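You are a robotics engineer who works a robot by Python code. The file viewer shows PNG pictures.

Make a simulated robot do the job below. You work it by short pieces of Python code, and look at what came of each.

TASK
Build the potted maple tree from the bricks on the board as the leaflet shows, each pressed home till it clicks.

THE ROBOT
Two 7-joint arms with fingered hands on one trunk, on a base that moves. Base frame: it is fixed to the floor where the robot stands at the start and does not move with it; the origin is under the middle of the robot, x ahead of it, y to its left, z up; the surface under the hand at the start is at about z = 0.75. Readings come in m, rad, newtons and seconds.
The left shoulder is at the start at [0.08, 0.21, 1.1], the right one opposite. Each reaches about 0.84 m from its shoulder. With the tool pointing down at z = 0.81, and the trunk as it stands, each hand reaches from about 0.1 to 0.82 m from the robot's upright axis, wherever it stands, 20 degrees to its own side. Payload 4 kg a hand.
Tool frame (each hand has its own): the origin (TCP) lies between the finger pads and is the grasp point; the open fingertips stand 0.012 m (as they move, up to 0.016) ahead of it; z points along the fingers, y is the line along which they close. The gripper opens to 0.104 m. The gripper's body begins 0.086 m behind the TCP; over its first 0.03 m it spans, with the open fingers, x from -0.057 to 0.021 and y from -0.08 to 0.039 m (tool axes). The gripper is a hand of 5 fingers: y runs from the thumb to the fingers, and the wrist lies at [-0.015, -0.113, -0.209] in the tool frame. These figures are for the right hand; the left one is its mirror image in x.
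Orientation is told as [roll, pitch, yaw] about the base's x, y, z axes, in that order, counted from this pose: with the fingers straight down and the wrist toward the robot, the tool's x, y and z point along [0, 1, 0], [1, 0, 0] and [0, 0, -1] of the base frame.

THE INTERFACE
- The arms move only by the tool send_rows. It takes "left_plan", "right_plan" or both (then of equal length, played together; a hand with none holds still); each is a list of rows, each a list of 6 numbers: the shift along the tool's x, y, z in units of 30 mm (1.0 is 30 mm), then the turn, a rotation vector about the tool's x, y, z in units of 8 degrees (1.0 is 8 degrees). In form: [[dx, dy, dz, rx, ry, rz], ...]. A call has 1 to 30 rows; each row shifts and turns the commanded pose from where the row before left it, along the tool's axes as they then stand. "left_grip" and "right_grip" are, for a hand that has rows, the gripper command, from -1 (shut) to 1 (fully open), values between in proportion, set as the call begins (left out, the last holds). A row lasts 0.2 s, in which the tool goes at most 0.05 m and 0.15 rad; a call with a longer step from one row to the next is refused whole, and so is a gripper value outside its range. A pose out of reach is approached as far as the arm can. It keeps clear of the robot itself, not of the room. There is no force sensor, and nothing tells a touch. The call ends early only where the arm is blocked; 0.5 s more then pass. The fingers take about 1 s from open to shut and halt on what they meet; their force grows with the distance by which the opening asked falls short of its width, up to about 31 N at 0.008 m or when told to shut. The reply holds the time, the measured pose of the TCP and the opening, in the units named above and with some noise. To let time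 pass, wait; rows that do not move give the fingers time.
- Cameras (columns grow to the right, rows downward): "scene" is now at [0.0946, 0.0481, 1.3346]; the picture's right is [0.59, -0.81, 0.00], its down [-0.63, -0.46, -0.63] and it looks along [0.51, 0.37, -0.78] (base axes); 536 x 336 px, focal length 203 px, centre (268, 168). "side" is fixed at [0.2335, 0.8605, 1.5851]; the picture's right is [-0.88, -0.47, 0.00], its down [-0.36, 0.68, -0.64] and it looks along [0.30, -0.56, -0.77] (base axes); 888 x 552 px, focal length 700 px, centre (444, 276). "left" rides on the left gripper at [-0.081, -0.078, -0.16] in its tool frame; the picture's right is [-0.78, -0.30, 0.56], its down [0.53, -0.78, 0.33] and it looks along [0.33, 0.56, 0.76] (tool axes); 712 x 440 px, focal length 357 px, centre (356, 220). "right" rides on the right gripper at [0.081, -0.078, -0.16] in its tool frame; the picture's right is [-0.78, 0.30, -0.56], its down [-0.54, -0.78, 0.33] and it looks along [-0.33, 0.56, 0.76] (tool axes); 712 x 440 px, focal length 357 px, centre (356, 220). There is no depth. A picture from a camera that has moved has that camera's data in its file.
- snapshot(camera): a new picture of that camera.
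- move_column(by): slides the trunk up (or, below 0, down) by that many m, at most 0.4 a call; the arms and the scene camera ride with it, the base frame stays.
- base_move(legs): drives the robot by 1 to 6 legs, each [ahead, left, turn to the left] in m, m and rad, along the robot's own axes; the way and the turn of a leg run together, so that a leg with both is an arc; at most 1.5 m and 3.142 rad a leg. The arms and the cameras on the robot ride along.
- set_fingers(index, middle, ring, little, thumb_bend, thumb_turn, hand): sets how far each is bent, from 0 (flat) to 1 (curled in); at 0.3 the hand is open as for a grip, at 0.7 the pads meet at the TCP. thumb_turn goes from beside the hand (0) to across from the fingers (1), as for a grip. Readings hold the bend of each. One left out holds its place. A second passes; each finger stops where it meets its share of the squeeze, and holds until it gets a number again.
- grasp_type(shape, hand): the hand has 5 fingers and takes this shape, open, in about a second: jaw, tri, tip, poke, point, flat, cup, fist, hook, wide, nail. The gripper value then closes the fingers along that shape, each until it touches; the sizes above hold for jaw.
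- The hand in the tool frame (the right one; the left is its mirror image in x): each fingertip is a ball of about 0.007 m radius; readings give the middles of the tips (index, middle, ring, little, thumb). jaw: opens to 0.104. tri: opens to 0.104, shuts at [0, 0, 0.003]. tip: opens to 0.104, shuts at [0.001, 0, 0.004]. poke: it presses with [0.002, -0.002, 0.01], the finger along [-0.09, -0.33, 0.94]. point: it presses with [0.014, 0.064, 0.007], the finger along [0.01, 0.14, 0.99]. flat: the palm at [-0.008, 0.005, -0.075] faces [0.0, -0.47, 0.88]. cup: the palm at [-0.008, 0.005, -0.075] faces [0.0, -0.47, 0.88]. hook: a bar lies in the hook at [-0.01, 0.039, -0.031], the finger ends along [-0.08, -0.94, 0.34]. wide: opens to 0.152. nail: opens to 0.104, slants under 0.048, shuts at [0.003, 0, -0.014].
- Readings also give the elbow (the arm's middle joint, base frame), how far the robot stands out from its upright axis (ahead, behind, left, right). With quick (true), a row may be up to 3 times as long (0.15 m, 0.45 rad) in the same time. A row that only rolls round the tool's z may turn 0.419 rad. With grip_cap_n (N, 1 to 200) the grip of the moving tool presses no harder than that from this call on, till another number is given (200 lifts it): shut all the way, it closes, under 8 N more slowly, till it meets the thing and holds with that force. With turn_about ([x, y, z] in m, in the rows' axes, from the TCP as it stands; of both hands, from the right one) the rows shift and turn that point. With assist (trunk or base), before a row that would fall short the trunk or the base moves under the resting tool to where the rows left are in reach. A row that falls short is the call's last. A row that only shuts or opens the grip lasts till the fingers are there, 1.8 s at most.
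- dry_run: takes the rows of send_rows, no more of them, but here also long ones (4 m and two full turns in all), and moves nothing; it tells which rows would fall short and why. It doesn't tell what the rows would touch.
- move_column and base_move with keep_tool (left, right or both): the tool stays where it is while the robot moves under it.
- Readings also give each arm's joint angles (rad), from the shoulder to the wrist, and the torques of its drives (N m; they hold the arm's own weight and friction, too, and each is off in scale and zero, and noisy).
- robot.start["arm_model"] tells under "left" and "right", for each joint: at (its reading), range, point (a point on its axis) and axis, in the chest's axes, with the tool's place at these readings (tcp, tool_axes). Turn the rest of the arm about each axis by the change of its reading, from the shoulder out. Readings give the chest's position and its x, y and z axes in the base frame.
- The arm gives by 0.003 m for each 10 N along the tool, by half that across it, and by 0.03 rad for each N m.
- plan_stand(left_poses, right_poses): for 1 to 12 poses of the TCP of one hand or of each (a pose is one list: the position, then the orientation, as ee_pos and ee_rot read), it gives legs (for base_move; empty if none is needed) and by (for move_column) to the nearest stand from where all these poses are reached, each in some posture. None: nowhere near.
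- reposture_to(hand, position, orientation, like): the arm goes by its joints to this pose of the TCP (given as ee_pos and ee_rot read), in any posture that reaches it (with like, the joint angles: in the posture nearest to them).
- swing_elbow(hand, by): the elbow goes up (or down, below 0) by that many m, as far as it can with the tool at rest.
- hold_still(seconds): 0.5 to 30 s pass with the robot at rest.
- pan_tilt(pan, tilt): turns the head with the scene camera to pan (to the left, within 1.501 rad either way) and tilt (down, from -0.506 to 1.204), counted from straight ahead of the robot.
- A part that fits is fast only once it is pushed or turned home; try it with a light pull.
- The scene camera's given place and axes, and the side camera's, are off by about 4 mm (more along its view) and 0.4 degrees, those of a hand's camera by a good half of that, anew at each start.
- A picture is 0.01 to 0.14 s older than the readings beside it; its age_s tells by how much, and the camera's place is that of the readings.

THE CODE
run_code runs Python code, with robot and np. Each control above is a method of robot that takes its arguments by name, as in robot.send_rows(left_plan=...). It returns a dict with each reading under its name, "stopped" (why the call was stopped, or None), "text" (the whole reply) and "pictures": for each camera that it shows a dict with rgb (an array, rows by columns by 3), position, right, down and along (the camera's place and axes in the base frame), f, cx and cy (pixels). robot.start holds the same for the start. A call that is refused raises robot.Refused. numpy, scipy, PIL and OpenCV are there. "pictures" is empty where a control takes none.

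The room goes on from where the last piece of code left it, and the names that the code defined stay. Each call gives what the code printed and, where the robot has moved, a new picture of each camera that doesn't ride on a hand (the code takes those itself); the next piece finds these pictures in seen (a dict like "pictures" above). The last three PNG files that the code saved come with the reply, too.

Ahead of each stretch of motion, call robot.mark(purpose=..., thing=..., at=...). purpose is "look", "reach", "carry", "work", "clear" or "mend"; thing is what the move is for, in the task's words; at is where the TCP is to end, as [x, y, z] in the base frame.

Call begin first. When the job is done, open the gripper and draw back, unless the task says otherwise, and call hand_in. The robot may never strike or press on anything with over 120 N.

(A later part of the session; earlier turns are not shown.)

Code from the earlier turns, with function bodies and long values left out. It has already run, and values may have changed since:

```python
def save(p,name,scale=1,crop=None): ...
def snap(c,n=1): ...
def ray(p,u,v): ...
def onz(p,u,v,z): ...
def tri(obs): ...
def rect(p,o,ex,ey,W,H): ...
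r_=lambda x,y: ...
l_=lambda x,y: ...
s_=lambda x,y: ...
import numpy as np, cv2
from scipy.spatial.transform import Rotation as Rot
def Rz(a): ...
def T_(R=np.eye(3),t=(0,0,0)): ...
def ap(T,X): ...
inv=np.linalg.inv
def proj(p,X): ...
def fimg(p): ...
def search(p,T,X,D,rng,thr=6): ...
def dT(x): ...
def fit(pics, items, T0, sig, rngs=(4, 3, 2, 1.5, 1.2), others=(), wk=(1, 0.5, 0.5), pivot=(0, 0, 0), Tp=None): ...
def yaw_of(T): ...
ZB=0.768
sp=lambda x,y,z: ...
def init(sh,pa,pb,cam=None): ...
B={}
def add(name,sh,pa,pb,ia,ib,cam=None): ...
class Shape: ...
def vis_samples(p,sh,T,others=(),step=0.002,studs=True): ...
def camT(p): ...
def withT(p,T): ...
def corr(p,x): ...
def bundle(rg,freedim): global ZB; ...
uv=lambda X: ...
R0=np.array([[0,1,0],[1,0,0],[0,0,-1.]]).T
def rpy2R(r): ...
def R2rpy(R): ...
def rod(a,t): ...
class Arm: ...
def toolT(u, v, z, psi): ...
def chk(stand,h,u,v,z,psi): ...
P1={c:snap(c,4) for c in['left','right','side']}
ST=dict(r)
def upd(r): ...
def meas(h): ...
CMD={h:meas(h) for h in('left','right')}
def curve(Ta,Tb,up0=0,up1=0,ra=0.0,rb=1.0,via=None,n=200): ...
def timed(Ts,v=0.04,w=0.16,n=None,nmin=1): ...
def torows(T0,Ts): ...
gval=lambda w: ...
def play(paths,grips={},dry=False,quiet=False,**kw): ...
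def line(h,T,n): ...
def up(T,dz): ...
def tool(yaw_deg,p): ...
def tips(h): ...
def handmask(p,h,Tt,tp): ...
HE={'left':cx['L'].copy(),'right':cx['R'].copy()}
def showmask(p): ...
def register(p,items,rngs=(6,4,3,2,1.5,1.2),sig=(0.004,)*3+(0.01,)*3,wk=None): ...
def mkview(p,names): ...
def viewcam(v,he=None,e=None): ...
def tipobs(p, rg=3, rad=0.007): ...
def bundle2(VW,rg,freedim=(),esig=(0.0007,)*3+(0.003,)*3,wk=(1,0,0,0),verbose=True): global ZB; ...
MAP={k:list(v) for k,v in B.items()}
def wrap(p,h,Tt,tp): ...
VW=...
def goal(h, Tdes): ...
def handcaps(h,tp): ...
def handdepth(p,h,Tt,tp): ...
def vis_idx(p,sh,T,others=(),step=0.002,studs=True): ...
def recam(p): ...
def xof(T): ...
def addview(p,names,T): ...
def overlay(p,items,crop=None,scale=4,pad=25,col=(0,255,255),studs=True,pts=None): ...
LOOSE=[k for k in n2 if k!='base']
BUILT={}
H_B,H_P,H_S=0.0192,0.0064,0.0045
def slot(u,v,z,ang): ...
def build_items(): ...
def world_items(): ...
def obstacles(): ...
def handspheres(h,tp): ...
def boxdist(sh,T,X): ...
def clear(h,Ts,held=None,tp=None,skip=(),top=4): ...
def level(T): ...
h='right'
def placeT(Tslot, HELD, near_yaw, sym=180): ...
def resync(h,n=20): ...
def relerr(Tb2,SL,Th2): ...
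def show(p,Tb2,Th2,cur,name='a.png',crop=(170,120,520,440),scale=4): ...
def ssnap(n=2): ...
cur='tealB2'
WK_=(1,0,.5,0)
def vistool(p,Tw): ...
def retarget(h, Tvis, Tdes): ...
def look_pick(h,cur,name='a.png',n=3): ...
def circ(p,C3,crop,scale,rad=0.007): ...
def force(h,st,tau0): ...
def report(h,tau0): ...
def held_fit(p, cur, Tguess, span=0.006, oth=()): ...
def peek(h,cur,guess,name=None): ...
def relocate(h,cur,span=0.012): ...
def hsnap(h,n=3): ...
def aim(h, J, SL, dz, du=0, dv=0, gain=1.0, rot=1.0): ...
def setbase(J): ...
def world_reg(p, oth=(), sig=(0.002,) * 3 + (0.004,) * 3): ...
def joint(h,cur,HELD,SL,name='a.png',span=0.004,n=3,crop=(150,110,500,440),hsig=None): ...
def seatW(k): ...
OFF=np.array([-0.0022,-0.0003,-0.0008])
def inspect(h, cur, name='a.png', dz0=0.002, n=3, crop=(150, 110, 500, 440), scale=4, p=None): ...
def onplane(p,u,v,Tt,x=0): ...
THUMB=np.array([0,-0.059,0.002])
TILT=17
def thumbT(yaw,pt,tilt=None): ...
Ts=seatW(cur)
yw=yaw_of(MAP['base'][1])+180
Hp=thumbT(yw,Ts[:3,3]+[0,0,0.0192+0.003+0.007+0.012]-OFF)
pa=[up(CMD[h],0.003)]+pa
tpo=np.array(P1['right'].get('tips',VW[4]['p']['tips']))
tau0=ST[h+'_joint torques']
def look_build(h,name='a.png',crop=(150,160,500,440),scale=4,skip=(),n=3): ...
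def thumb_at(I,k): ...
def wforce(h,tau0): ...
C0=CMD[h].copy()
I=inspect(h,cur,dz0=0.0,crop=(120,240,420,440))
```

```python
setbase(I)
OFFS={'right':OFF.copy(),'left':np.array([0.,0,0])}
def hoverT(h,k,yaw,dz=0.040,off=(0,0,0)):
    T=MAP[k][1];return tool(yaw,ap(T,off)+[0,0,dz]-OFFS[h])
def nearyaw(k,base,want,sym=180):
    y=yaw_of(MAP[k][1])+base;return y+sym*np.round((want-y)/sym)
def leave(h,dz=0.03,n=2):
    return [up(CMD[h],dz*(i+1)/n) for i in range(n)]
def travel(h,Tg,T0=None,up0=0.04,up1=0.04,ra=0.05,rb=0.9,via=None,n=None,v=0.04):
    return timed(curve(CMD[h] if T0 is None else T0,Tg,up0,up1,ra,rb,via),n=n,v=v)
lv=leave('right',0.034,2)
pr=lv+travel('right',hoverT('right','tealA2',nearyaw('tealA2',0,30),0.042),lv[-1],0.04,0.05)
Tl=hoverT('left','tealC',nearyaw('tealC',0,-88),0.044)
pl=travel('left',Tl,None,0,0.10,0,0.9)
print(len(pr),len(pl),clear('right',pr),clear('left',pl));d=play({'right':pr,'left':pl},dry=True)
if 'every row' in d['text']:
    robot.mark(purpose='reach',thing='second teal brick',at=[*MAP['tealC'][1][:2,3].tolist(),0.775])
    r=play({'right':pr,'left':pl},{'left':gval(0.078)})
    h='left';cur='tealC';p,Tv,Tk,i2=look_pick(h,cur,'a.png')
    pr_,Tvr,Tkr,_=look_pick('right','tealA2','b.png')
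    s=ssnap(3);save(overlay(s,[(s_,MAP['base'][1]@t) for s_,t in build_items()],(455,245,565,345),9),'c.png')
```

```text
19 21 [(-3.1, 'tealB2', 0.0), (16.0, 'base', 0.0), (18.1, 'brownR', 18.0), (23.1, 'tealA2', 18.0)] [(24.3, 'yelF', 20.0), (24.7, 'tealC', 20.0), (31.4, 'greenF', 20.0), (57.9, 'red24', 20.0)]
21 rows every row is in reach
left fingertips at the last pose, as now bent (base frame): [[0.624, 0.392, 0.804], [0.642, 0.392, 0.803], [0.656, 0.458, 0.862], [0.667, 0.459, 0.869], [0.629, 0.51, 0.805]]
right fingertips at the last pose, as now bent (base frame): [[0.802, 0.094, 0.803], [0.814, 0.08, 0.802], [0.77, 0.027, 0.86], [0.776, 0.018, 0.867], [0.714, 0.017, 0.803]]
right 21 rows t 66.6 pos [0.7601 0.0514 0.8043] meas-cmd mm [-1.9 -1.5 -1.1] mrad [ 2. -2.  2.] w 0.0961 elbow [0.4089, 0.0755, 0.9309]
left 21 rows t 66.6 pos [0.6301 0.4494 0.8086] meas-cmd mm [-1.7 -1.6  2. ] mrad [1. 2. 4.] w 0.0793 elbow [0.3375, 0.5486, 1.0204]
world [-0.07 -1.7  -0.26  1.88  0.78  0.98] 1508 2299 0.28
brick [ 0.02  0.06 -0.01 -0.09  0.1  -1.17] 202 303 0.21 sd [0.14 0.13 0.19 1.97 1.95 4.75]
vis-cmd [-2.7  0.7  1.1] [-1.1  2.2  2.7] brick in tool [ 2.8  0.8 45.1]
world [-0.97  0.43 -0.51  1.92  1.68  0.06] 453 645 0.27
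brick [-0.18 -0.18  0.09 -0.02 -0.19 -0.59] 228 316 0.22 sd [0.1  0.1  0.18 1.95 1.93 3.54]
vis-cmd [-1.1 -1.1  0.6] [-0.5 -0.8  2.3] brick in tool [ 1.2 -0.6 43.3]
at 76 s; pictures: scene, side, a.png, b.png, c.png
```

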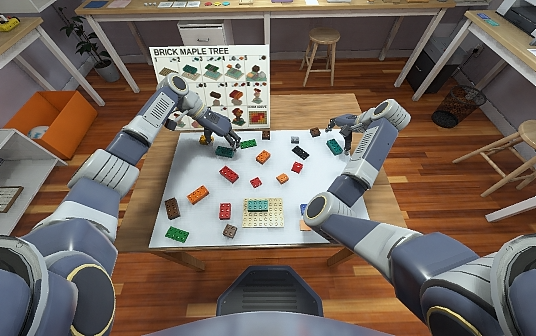

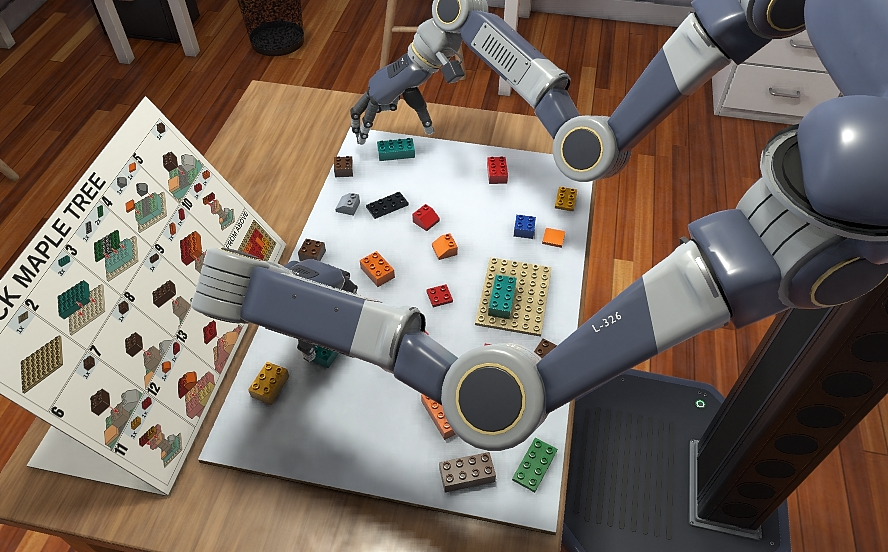

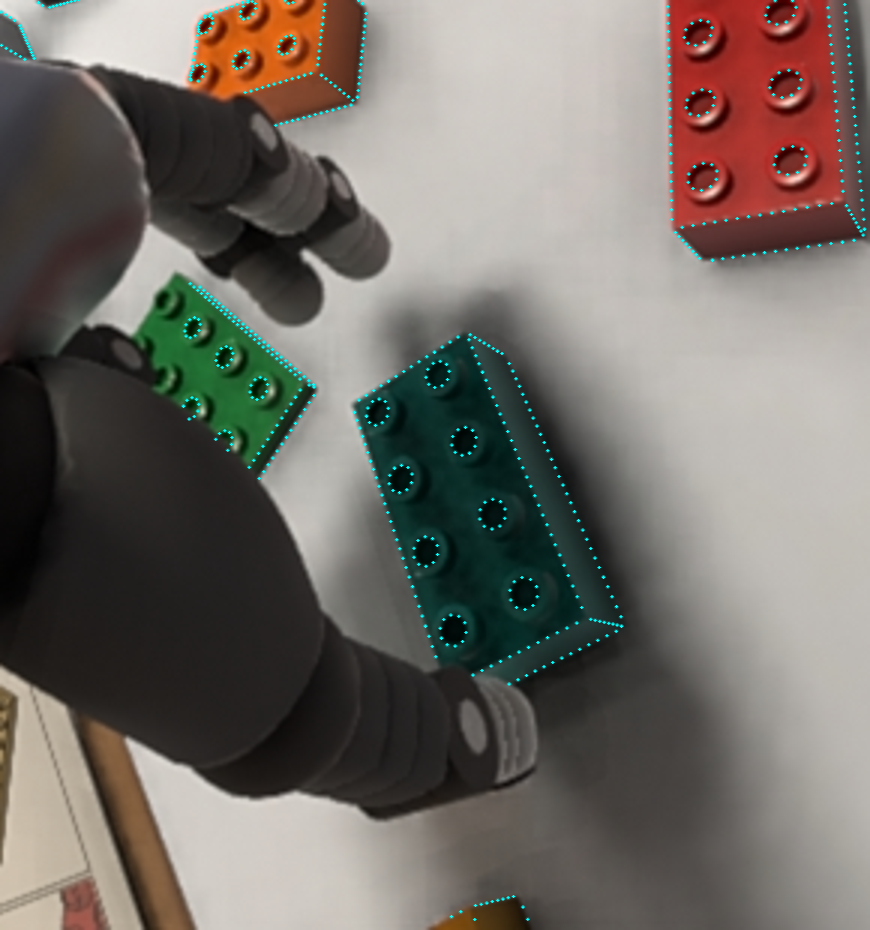

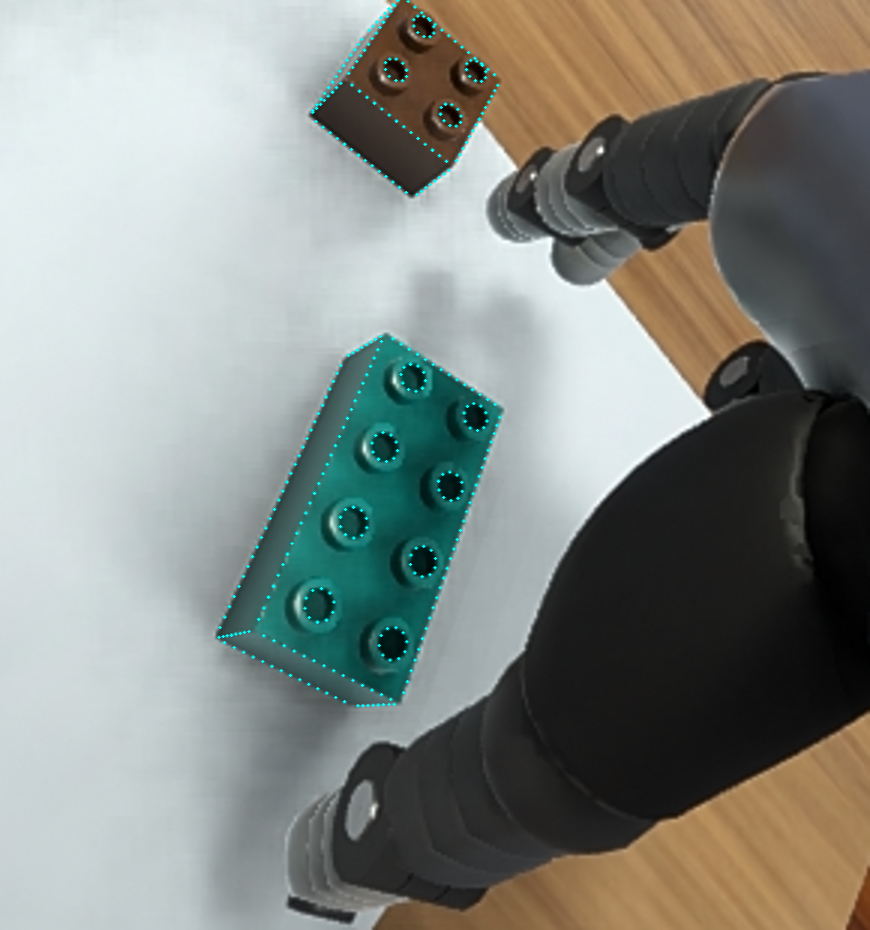

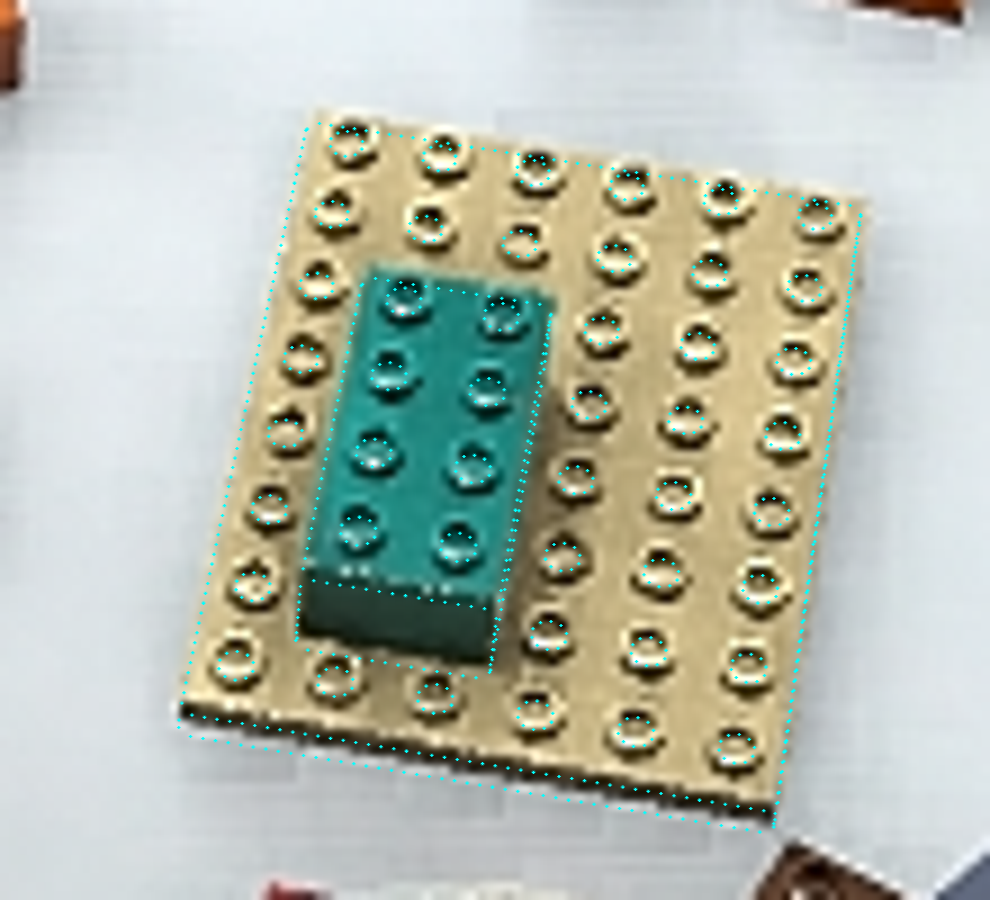

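```python
def side_base(show=False):
    s=ssnap(2);Tb=MAP['base'][1]
    T,i=fit([s],build_items(),Tb,(.004,.004,.00005,.0002,.0002,.04),(4,3,2,1.5,1.2),wk=(1,0,0,0));print('  side: base moved',np.round(i['x']*1000,1),i['good'],i['n'])
    if i['good']>0.6*i['n']:MAP['base'][1]=level(T);MAP['base'][1][2,3]=ZB
side_base()
# keep the first place of the plate for the calibration views
MAP['base0']=[Shape(8,6,'base'),B['base'][1].copy()]
T0_,i0=fit([viewcam(VW[9])],[(MAP['base0'][0],np.eye(4))],MAP['base'][1],(.004,.004,.00005,.0002,.0002,.04),(8,6,4,3,2,1.5,1.2),wk=WK_);print(i0['x']*1000,i0['good'],i0['n'])
MAP['base0'][1]=level(T0_);MAP['base0'][1][2,3]=ZB
for v in VW:v['names']=['base0' if k=='base' else k for k in v['names']]
addview(p,LOOSE,p['tool']@inv(Tv));addview(pr_,LOOSE,pr_['tool']@inv(Tvr))
for rg in(1.5,1.2,1.2):sd=bundle2(VW,rg,[],wk=WK_,esig=(0.0007,)*3+(0.0015,)*3)
print({k:np.round(v*1000,2) for k,v in HE.items()},np.round(sd[:12]*1000,1))
for v in VW:print(v['p']['hand'],np.round(v['e']*1000,1))
side_base()
p,Tv,Tk,i2=look_pick(h,cur,None)
```

```text
side: base moved [ 2.  -0.3  0.  -0.   0.  -9.7] 447 489
[-0.8144  1.6116 -0.0013  0.0042  0.0028 -6.2894] 498 944
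1.5 0.7626 {'P': 16.0, 'HB': 18.51, 'HP': 5.64, 'SR': 4.7, 'SRI': 2.82, 'SH': 4.62, 'GAP': 0.35, 'LIP': 6.53, 'H0': 5.88} [0.23 0.16 0.14 0.26 0.16 0.2  0.14 0.16 0.15 0.19 0.21 0.25]
1.2 0.7627 {'P': 16.0, 'HB': 18.51, 'HP': 5.64, 'SR': 4.7, 'SRI': 2.82, 'SH': 4.62, 'GAP': 0.35, 'LIP': 6.53, 'H0': 5.88} [0.23 0.16 0.13 0.26 0.16 0.19 0.13 0.15 0.15 0.18 0.2  0.17]
1.2 0.7627 {'P': 16.0, 'HB': 18.51, 'HP': 5.64, 'SR': 4.7, 'SRI': 2.82, 'SH': 4.62, 'GAP': 0.35, 'LIP': 6.53, 'H0': 5.88} [0.23 0.16 0.13 0.26 0.16 0.19 0.13 0.15 0.15 0.19 0.2  0.16]
{'left': array([-0.03,  0.86, -1.41,  2.98, -2.4 ,  0.37]), 'right': array([ 1.6 , -2.07,  3.18, -0.18,  2.  , -2.43]), 'side': array([-1.13,  0.46, -1.91, -1.4 , -0.6 , -3.82])} [0.9 0.7 1.1 1.2 1.1 1.3 0.9 0.6 1.1 0.9 0.8 1.1]
left [-0.1  0.2  0.3  0.7 -0.6 -0.6]
right [-0.8  0.6  0.1  0.3 -0.2 -0. ]
side [-0.  0. -0. -0. -0.  0.]
left [ 0.1  0.3 -0.2 -0.4  0.4  0.1]
right [ 0.1 -0.8 -0.4  0.5 -0.   0.2]
right [ 0.1 -0.5  0.7 -0.6  0.8  1. ]
side [ 0. -0.  0.  0.  0. -0.]
right [-0.2  0.2 -0.5  0.3 -0.5 -0.5]
right [ 1.2 -0.1 -0.  -0.6 -0.2 -0.2]
right [ 0.2  0.6  0.2  0.8  0.6 -0. ]
left [-0.  -0.7 -0.2 -0.8  0.4  0.7]
right [-0.7  0.6 -0.1 -0.3 -0.7 -0.4]
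  side: base moved [ 0.  -0.3  0.  -0.   0.   0.3] 447 489
world [ 0.01 -0.7  -0.2   0.95  0.15  0.86] 1521 2292 0.27
brick [ 0.02  0.04 -0.02 -0.09  0.11 -0.86] 199 302 0.22 sd [0.14 0.13 0.19 1.97 1.95 4.78]
vis-cmd [-2.8 -0.3  1.1] [-0.1  2.8  2.8] brick in tool [ 2.6 -0.2 45. ]
at 84 s; pictures: none, as the robot has not moved
```

```python
TAU={}
def descend(h,cur,Tv,Tk,depth,w=None,off=(0,0,0),sym=180,n=4):
    MAP[cur][1]=level(Tk);yv=np.degrees(R2rpy(Tv[:3,:3])[2]);y=yaw_of(Tk);y+=90*np.round((yv-y)/90)
    des=tool(y,np.r_[ap(Tk,off)[:2],ZB+depth]);G=retarget(h,Tv,des);OFFS[h]=Tv[:3,3]-CMD[h][:3,3]
    top=up(G,(CMD[h][2,3]-G[2,3])*0.72)
    pa=[top]+timed(curve(top,G,n=2),n=n-1)
    r=play({h:pa},{h:gval(w)} if w else {});TAU[h]=ST[h+'_joint torques'];return inv(des)@MAP[cur][1]
def grip(h,w,n=2,dz=0):
    r=play({h:[up(CMD[h],dz)]*n},{h:gval(w)});report(h,TAU[h])
def peek(h,cur,guess,name=None,span=0.004):
    p=hsnap(h);oth=[it for k,it in obstacles().items() if k!=cur]
    Tw,inf=fit([p],oth,np.eye(4),(0.002,)*3+(0.003,)*3,(5,3,2,1.5,1.2),others=[(MAP[cur][0],p['tool']@guess)],wk=WK_,pivot=p['tool'][:3,3]);Tv=vistool(p,Tw)
    Th,i3=held_fit(p,cur,p['tool']@guess,span);Hn=inv(p['tool'])@Th;Tm=inv(Tw)@Th
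    print(' in tool',np.round(Hn[:3,3]*1000,1),'over board',round((Tm[2,3]-ZB)*1000,1),'tilt',np.round(np.degrees(Tm[2,:2]),1),i3['good'],i3['n'],'tcp over board',round((Tv[2,3]-ZB)*1000,1))
    if name:save(overlay(p,[(MAP[cur][0],Th)],(250,180,430,400) if h=='right' else (282,180,462,400),4),name)
    return p,Tv,Hn
HELD=descend(h,cur,Tv,Tk,0.0135)
grip(h,0.050,3)
p,Tv,HELD=peek(h,cur,HELD,'a.png')
```

```text
left 4 rows t 87.1 pos [0.6329 0.4505 0.7783] meas-cmd mm [-1.3 -0.7  3.2] mrad [ 1. -0.  3.] w 0.0793 elbow [0.3439, 0.5387, 1.0144]
left 3 rows t 88.6 pos [0.6346 0.4488 0.7795] meas-cmd mm [ 0.4 -2.4  4.4] mrad [-1. -0.  3.] w 0.0578 elbow [0.3459, 0.5374, 1.0146]
 w 0.0578 tips [[-8.5, 34.0, 4.2], [9.5, 33.8, 4.4], [0.0, -38.2, 2.9]] F tool [ 0.2  1.5 -4.6]
 in tool [-1.9 -0.1 15.9] over board -0.5 tilt [ 0.2 -0.5] 180 278 tcp over board 15.5
at 91 s; pictures: scene, side, a.png
```

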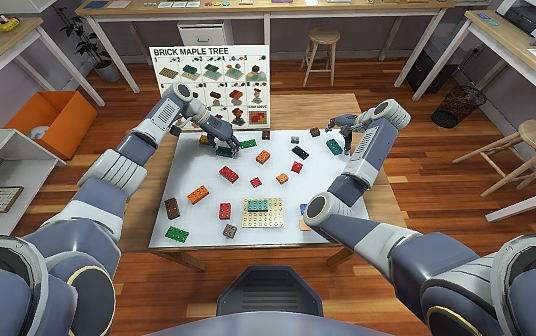

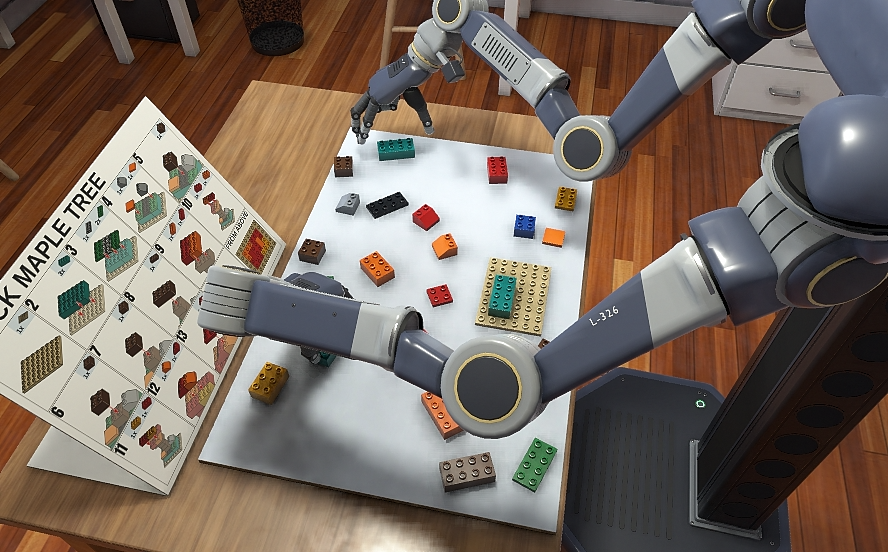

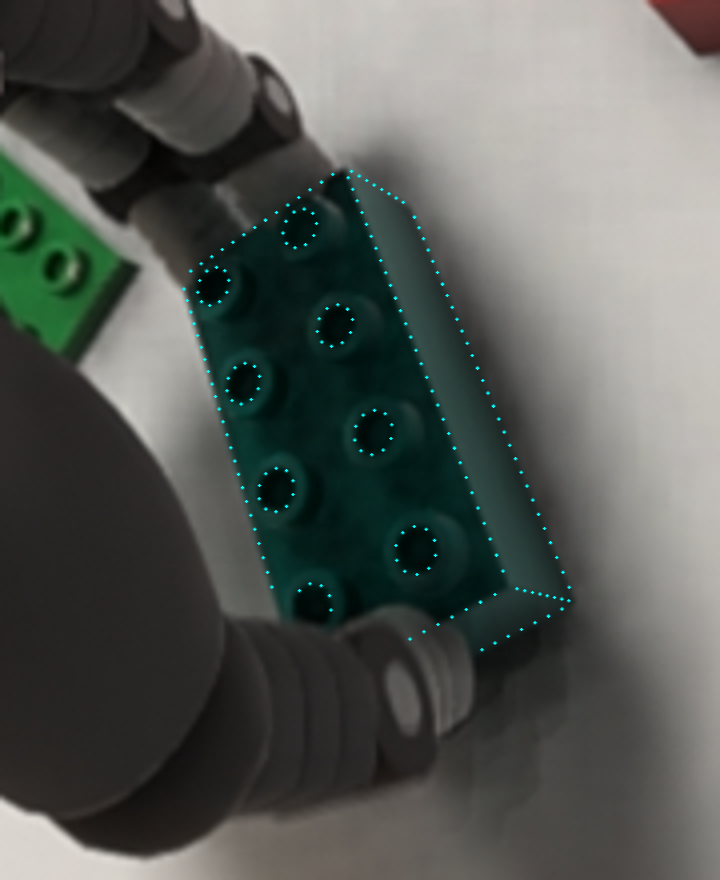

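```python
import inspect as _ins
print(gval(0.05),gval(0.046),HELD)
robot.mark(purpose='reach',thing='front teal 2x4 brick',at=[float(a) for a in up(CMD[h],0.003)[:3,3]])
grip(h,0.046,2,0.002)
p,Tv,Hn=peek(h,cur,HELD,'a.png')
```

```text
-0.038461538461538325 -0.11538461538461531 [[-0.0076  0.9999  0.0114 -0.0019]
 [ 1.      0.0076  0.0006 -0.0001]
 [ 0.0006  0.0114 -0.9999  0.0159]
 [ 0.      0.      0.      1.    ]]
left 2 rows t 92.7 pos [0.6346 0.4489 0.7798] meas-cmd mm [ 0.4 -2.3  2.7] mrad [-2.  1.  2.] w 0.0473 elbow [0.3459, 0.5374, 1.0146]
 w 0.0473 tips [[-9.3, 31.7, 3.7], [8.1, 32.9, 4.5], [-0.5, -34.9, 3.1]] F tool [ 0.2  3.1 -3.1]
 in tool [-1.8 -1.7 16.3] over board 0.4 tilt [-0.3 -1. ] 152 266 tcp over board 16.7
at 95 s; pictures: scene, side, a.png
```

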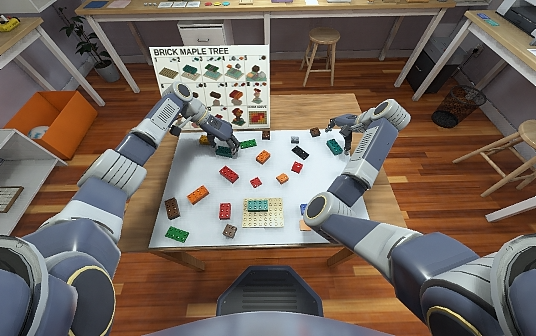

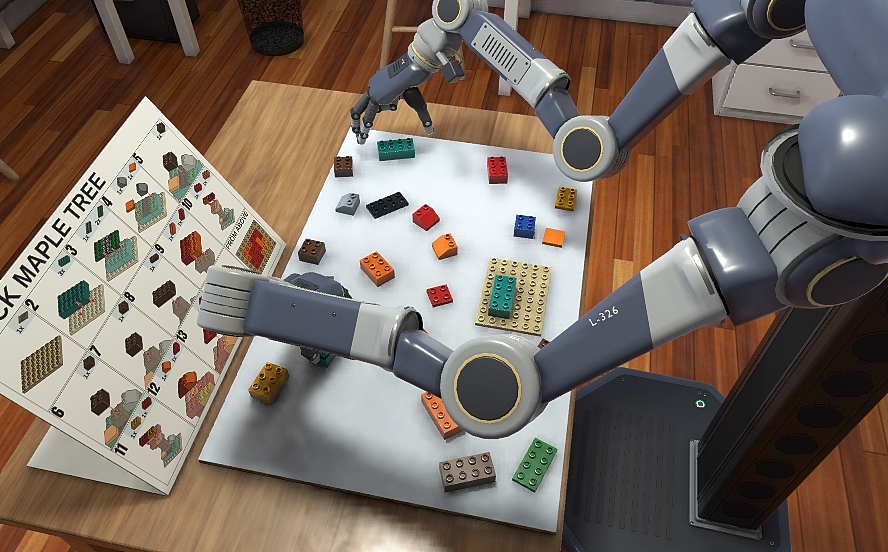

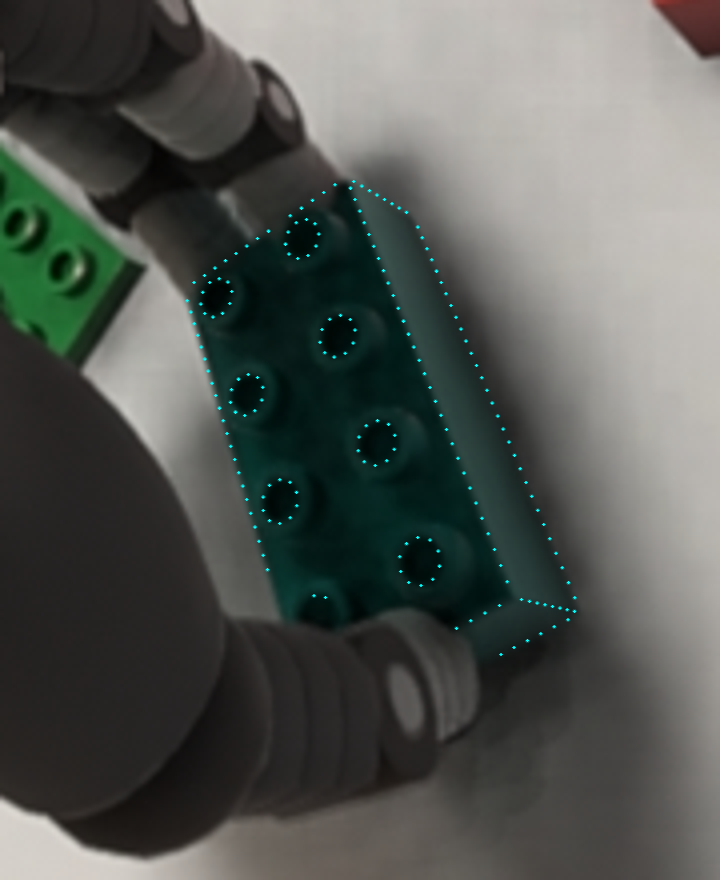

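```python
HELD=Hn.copy();LOOSE.remove(cur)
SL=slot(3,2,H_P,0);side_base()
Tt,a=placeT(MAP['base'][1]@SL,HELD,-74);SL=SL@T_(Rz(np.radians(a)));print(a,np.round(Tt[:3,3],4),np.degrees(R2rpy(Tt[:3,:3])))
robot.mark(purpose='carry',thing='front teal 2x4 brick',at=[float(a) for a in Tt[:3,3]])
r=play({h:leave(h,0.014,2)});report(h,TAU[h])
p,Tv,Hn=peek(h,cur,HELD,'a.png')
```

```text
side: base moved [-0.   0.   0.  -0.   0.   1.7] 445 489
0 [0.4231 0.2577 0.7854] [  1.104   -0.5063 -74.0252]
left 2 rows t 99.4 pos [0.6346 0.4507 0.7915] meas-cmd mm [ 0.4 -0.5  0.4] mrad [1. 3. 1.] w 0.0489 elbow [0.3415, 0.543, 1.0197]
 w 0.0489 tips [[-9.0, 33.3, 4.3], [8.9, 32.8, 4.1], [-1.1, -33.5, 3.2]] F tool [-0.1 -0.4  0.1]
 in tool [-1.2 -1.4 16.2] over board 13.1 tilt [-1.4 -0.9] 165 261 tcp over board 29.2
at 102 s; pictures: scene, side, a.png
```

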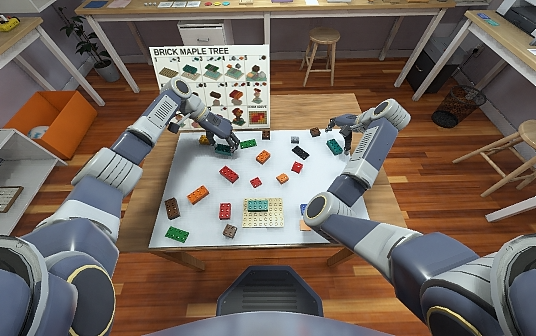

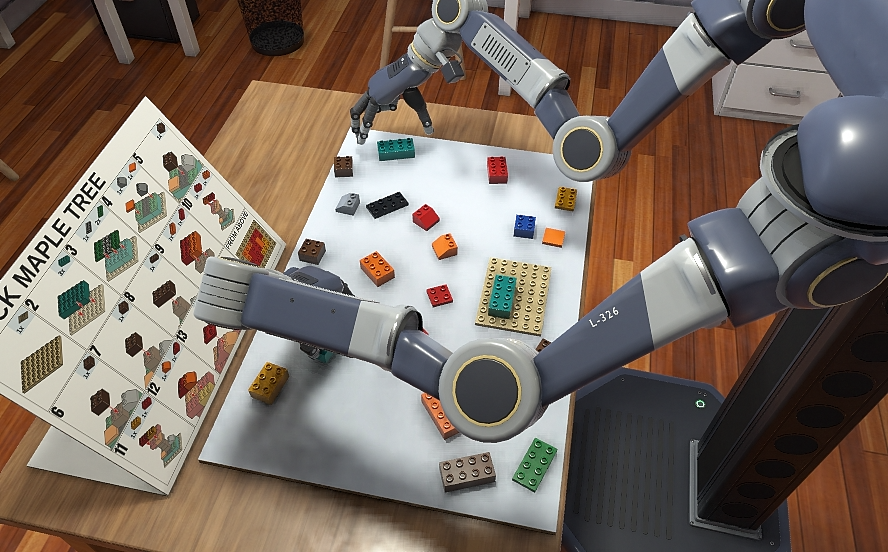

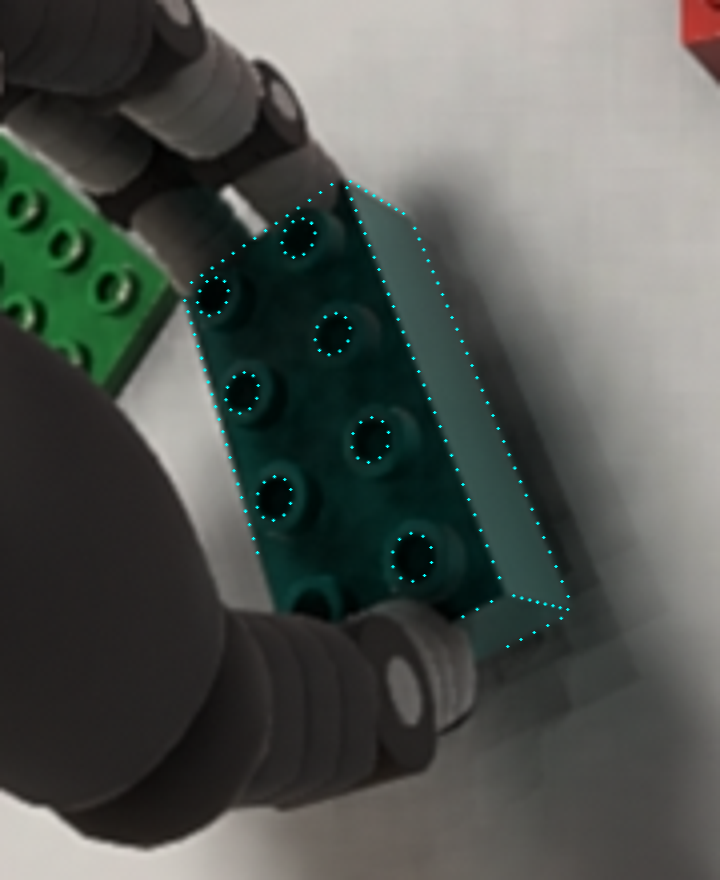

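```python
HELD=Hn.copy();SL=slot(3,2,H_P,0)
Tt,a=placeT(MAP['base'][1]@T_(t=(0,-0.005,0.014))@SL,HELD,-74);print(OFFS)
G=Tt.copy();G[:3,3]-=np.array([-0.001,0,0.001])
pa=travel(h,G,up0=0.05,up1=0.06)
print(len(pa),clear(h,pa,held=(MAP[cur][0],HELD)))
print(np.round(tips(h)*1000,1))
d=play({h:pa},dry=True)
```

```text
{'right': array([-0.0022, -0.0003, -0.0008]), 'left': array([-0.0028, -0.0003,  0.0011])}
11 [(1.4, 'tealB2', 9.0), (8.5, 'base', 10.0), (23.3, 'red24', 1.75), (28.9, 'greenF', 0.0)]
[[ -9.   33.3   4.3]
 [  8.9  32.8   4.1]
 [ 25.3  -4.1 -66. ]
 [ 38.   -4.4 -69.9]
 [ -1.1 -33.5   3.2]]
11 rows every row is in reach
left fingertips at the last pose, as now bent (base frame): [[0.418, 0.222, 0.795], [0.435, 0.226, 0.795], [0.439, 0.268, 0.864], [0.45, 0.272, 0.869], [0.409, 0.289, 0.794]]
at 104 s; pictures: scene, side
```

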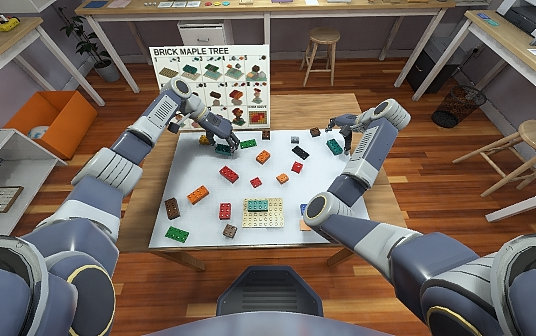

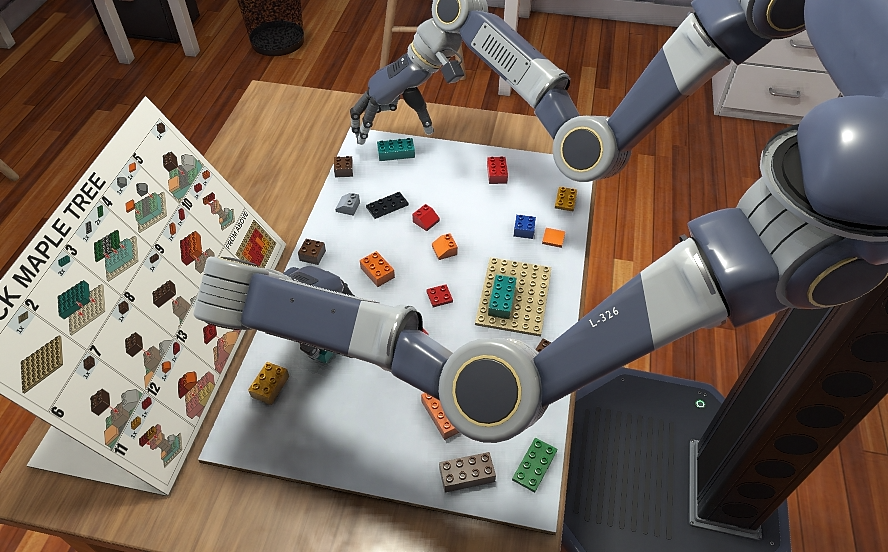

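```python
Tt,a=placeT(MAP['base'][1]@T_(t=(0,-0.005,0.024))@SL,HELD,-74)
G=Tt.copy();G[:3,3]-=np.array([-0.001,0,0.001])
pa=travel(h,G,up0=0.06,up1=0.06)
c=clear(h,pa,held=(MAP[cur][0],HELD));print(len(pa),c)
if c[0][0]>3.5:
    r=play({h:pa})
    J=joint(h,cur,HELD,SL,'a.png',crop=(212,110,562,440))
```

```text
11 [(4.5, 'tealB2', 9.75), (18.5, 'base', 10.0), (28.7, 'red24', 1.75), (29.2, 'greenF', 0.0)]
left 11 rows t 109.0 pos [0.4187 0.257  0.8112] meas-cmd mm [0.1 0.3 2.9] mrad [-2. -1. -3.] w 0.0495 elbow [0.1568, 0.511, 0.8988]
  world [ 0.57 -0.17  1.2   1.9  -0.95 -0.48] 748 1186 0.3 sd [0.1  0.08 0.19 0.76 0.86 0.4 ]
  build [ 0.01 -0.1   0.08 -0.34  0.01 -0.15] 398 693 0.24 sd [0.1  0.12 0.25 2.47 2.32 1.42]
  held [  0.05   0.1   -0.66 -10.95 -10.19   5.97] 163 262 0.24 sd [ 0.43  0.35  0.71  9.38 11.64  6.19]
  in tool [-1.3 -1.2 16.8] [-0.63 -0.58  0.34]
held vs seat (u,v,z mm; deg): [ 0.3  -4.19 24.25] [-0.61 -0.6   0.14]
at 112 s; pictures: scene, side, a.png
```

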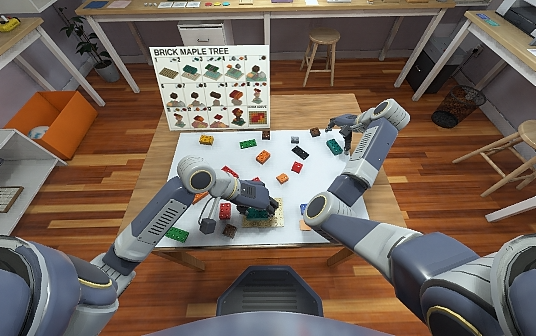

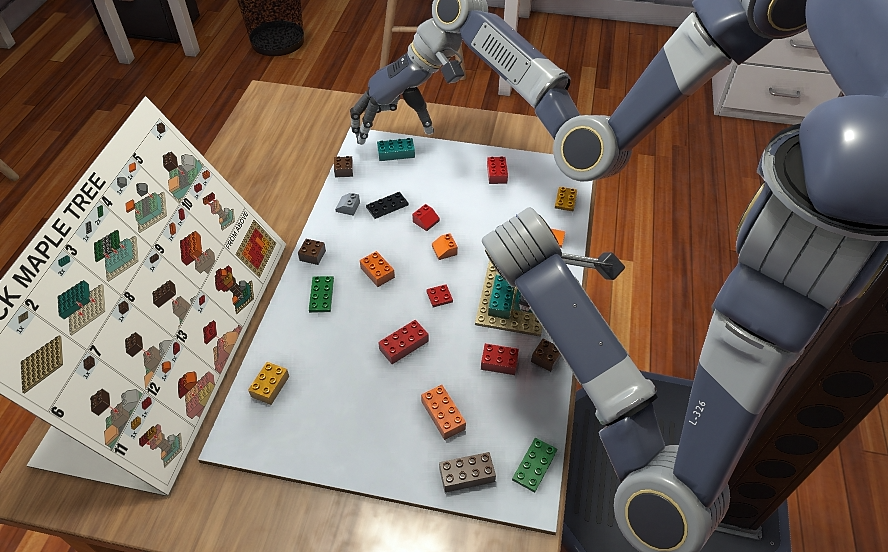

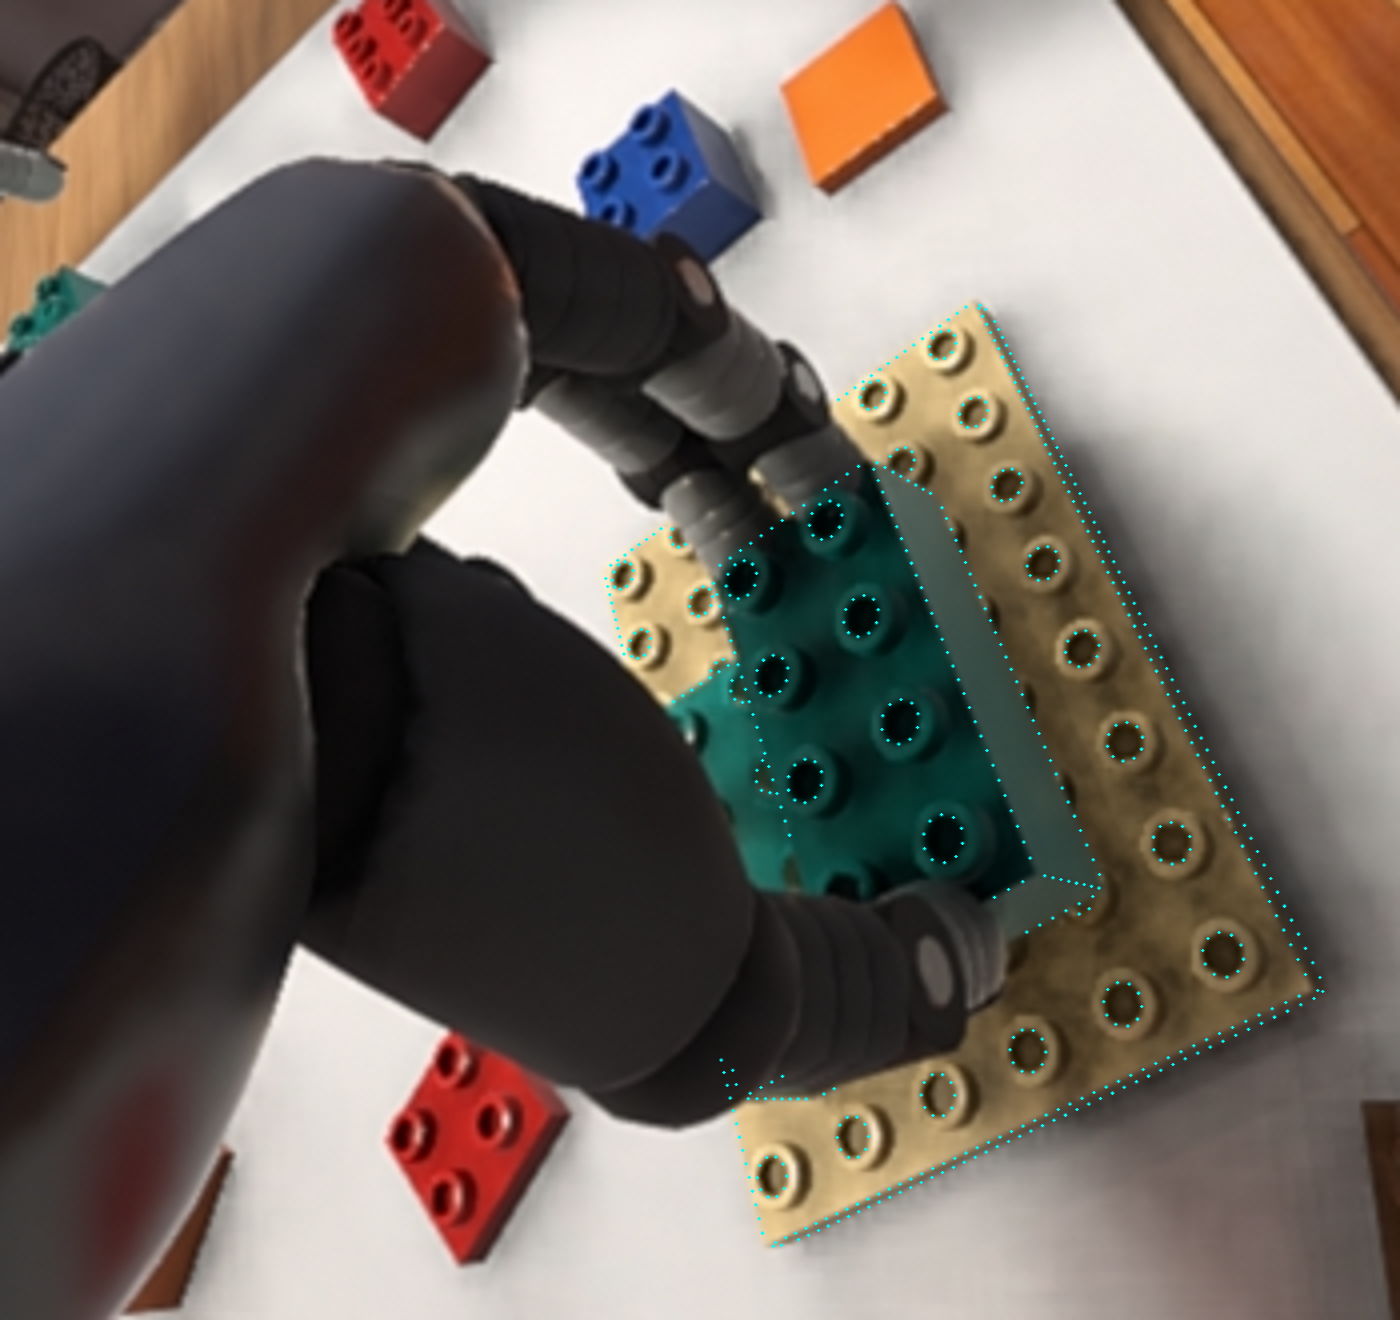

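```python
HELD=J['H'].copy()
pa=[aim(h,J,SL,0.016,0,-0.003),aim(h,J,SL,0.010,0,-0.0015),aim(h,J,SL,0.0075,0,-0.0005)]
r=play({h:pa});TAU[h]=ST[h+'_joint torques']
J=joint(h,cur,HELD,SL,'a.png',crop=(212,110,562,440))
```

```text
left 3 rows t 114.5 pos [0.4214 0.2571 0.7908] meas-cmd mm [-0.5 -0.7 -0.8] mrad [-2.  3. -1.] w 0.0495 elbow [0.1504, 0.5112, 0.8953]
  world [ 0.99 -0.9  -0.61  0.7   0.24 -1.39] 830 1282 0.3 sd [0.09 0.07 0.16 0.68 0.62 0.37]
  build [-0.01 -0.06  0.    0.1   0.04 -0.16] 363 628 0.25 sd [0.1  0.12 0.24 2.54 2.34 1.43]
  held [-0.07  0.07  0.13 12.14  0.9  -1.45] 162 262 0.25 sd [ 0.49  0.4   0.79 10.09 12.61  6.65]
  in tool [-1.  -1.3 16.7] [ 0.7   0.05 -0.08]
held vs seat (u,v,z mm; deg): [ 0.66 -1.52  5.87] [ 0.53 -0.1   0.03]
at 117 s; pictures: scene, side, a.png
```

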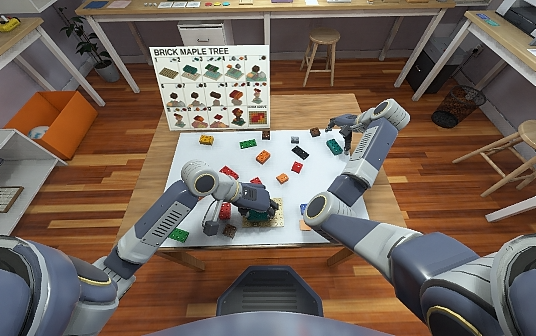

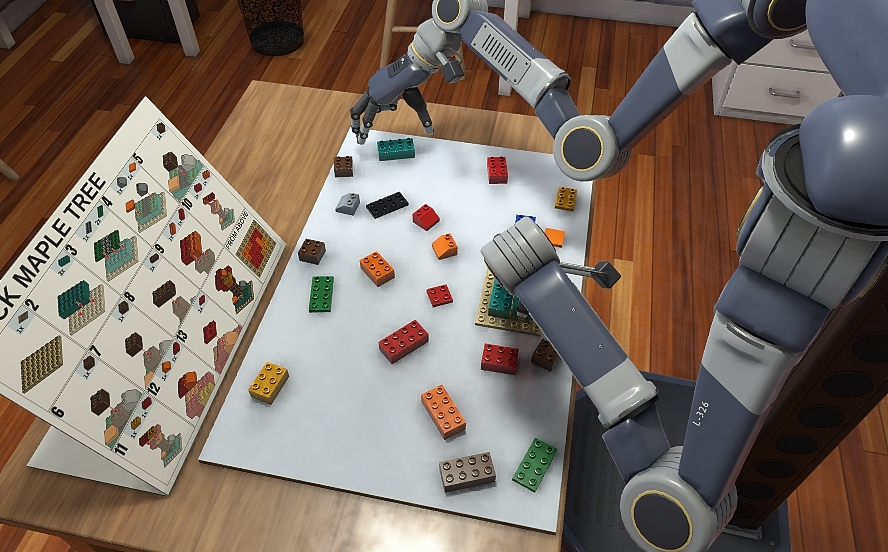

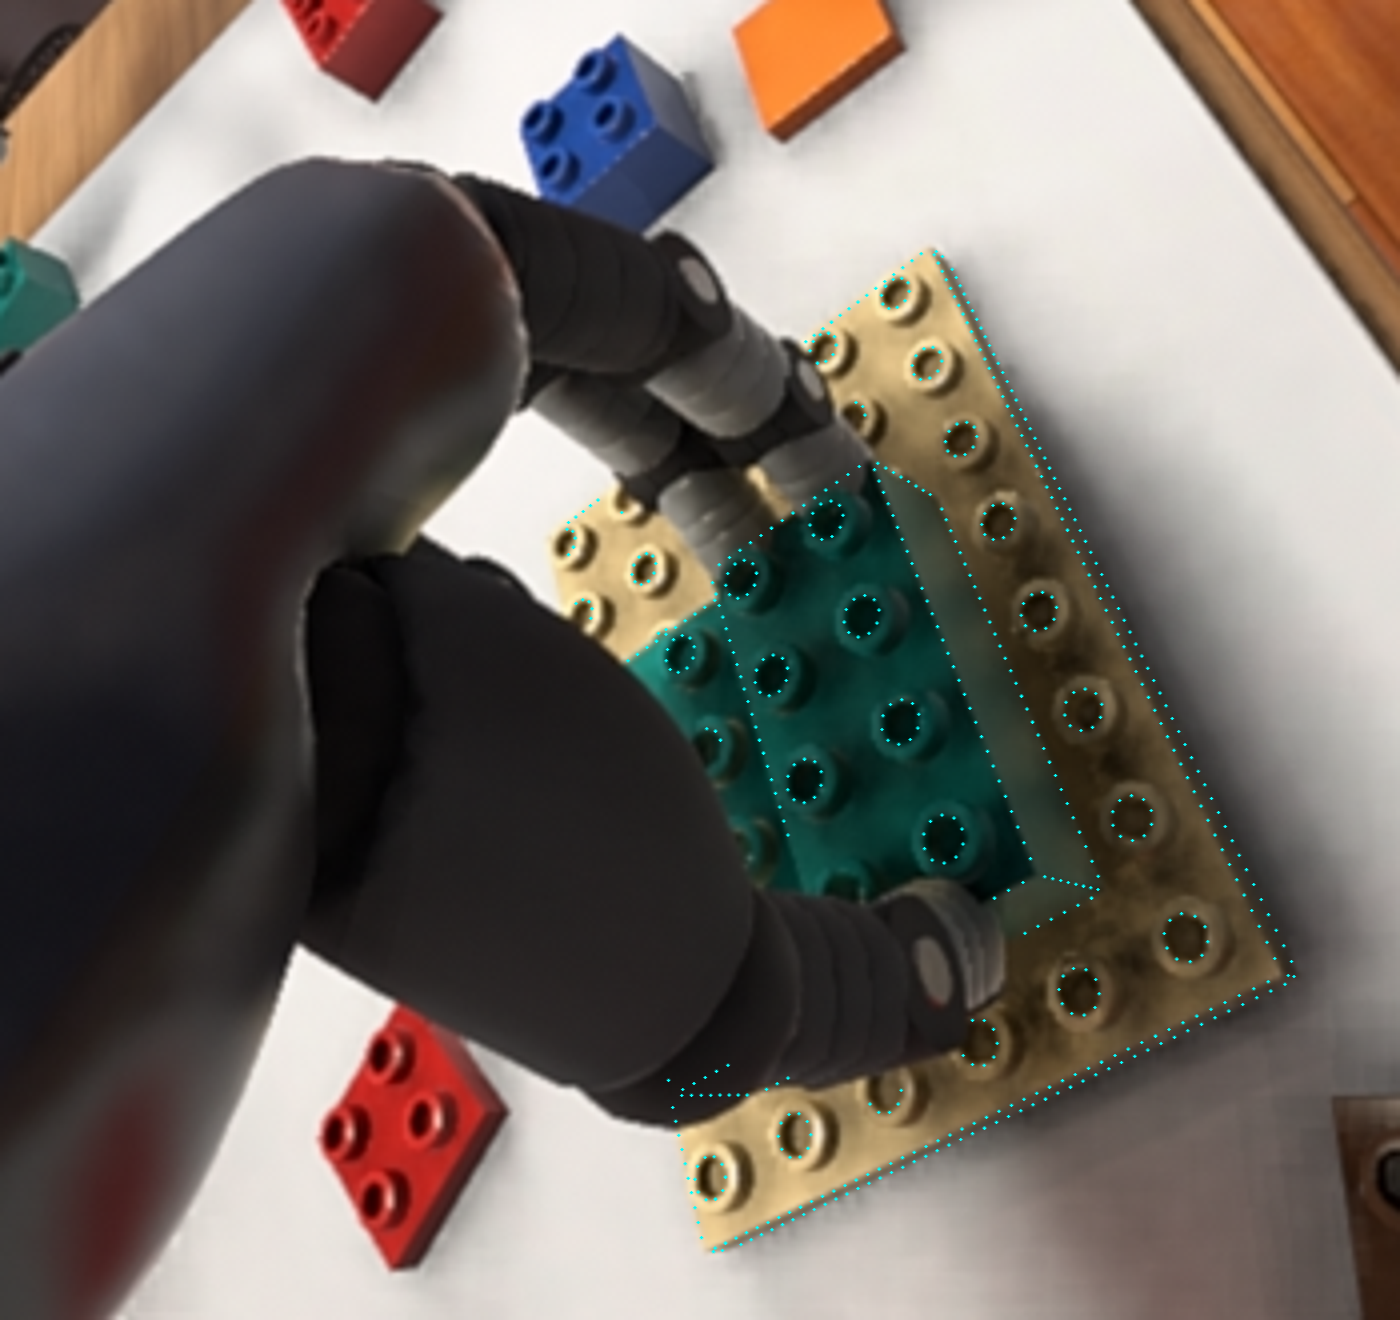

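```python
pa=[aim(h,J,SL,0.0055,0,0.0002,rot=0.5),aim(h,J,SL,0.003,0,0.0002,rot=0.5),aim(h,J,SL,0.0005,0,0.0002,rot=0.5)]
r=play({h:pa});report(h,TAU[h]);print(wforce(h,TAU[h]))
J=joint(h,cur,HELD,SL,'a.png',crop=(212,110,562,440))
```

```text
left 3 rows t 120.1 pos [0.4227 0.2583 0.788 ] meas-cmd mm [-0.8 -0.6  1.8] mrad [-7. -8. -0.] w 0.0501 elbow [0.1489, 0.5085, 0.8962]
 w 0.0501 tips [[-9.0, 34.2, 4.2], [8.2, 33.7, 4.6], [0.6, -33.1, 2.7]] F tool [ 0.4  2.3 -4. ]
[2.2403 0.2338 4.1062]
  world [ 0.73 -2.14 -0.65  1.48 -0.72  0.86] 800 1274 0.29 sd [0.09 0.06 0.17 0.72 0.65 0.37]
  build [ 1.78 -0.26  0.12 -0.23 -0.04 -1.81] 340 601 0.28 sd [0.11 0.12 0.24 2.58 2.41 1.59]
  held [-0.85  0.3  -0.09  3.58  7.38 -0.02] 152 268 0.3 sd [ 0.6   0.52  0.93 12.48 13.09  7.48]
  in tool [-0.9 -0.1 14.9] [ 0.21  0.42 -0.  ]
held vs seat (u,v,z mm; deg): [-0.48 -0.16  3.91] [0.1  0.07 0.23]
at 123 s; pictures: scene, side, a.png
```

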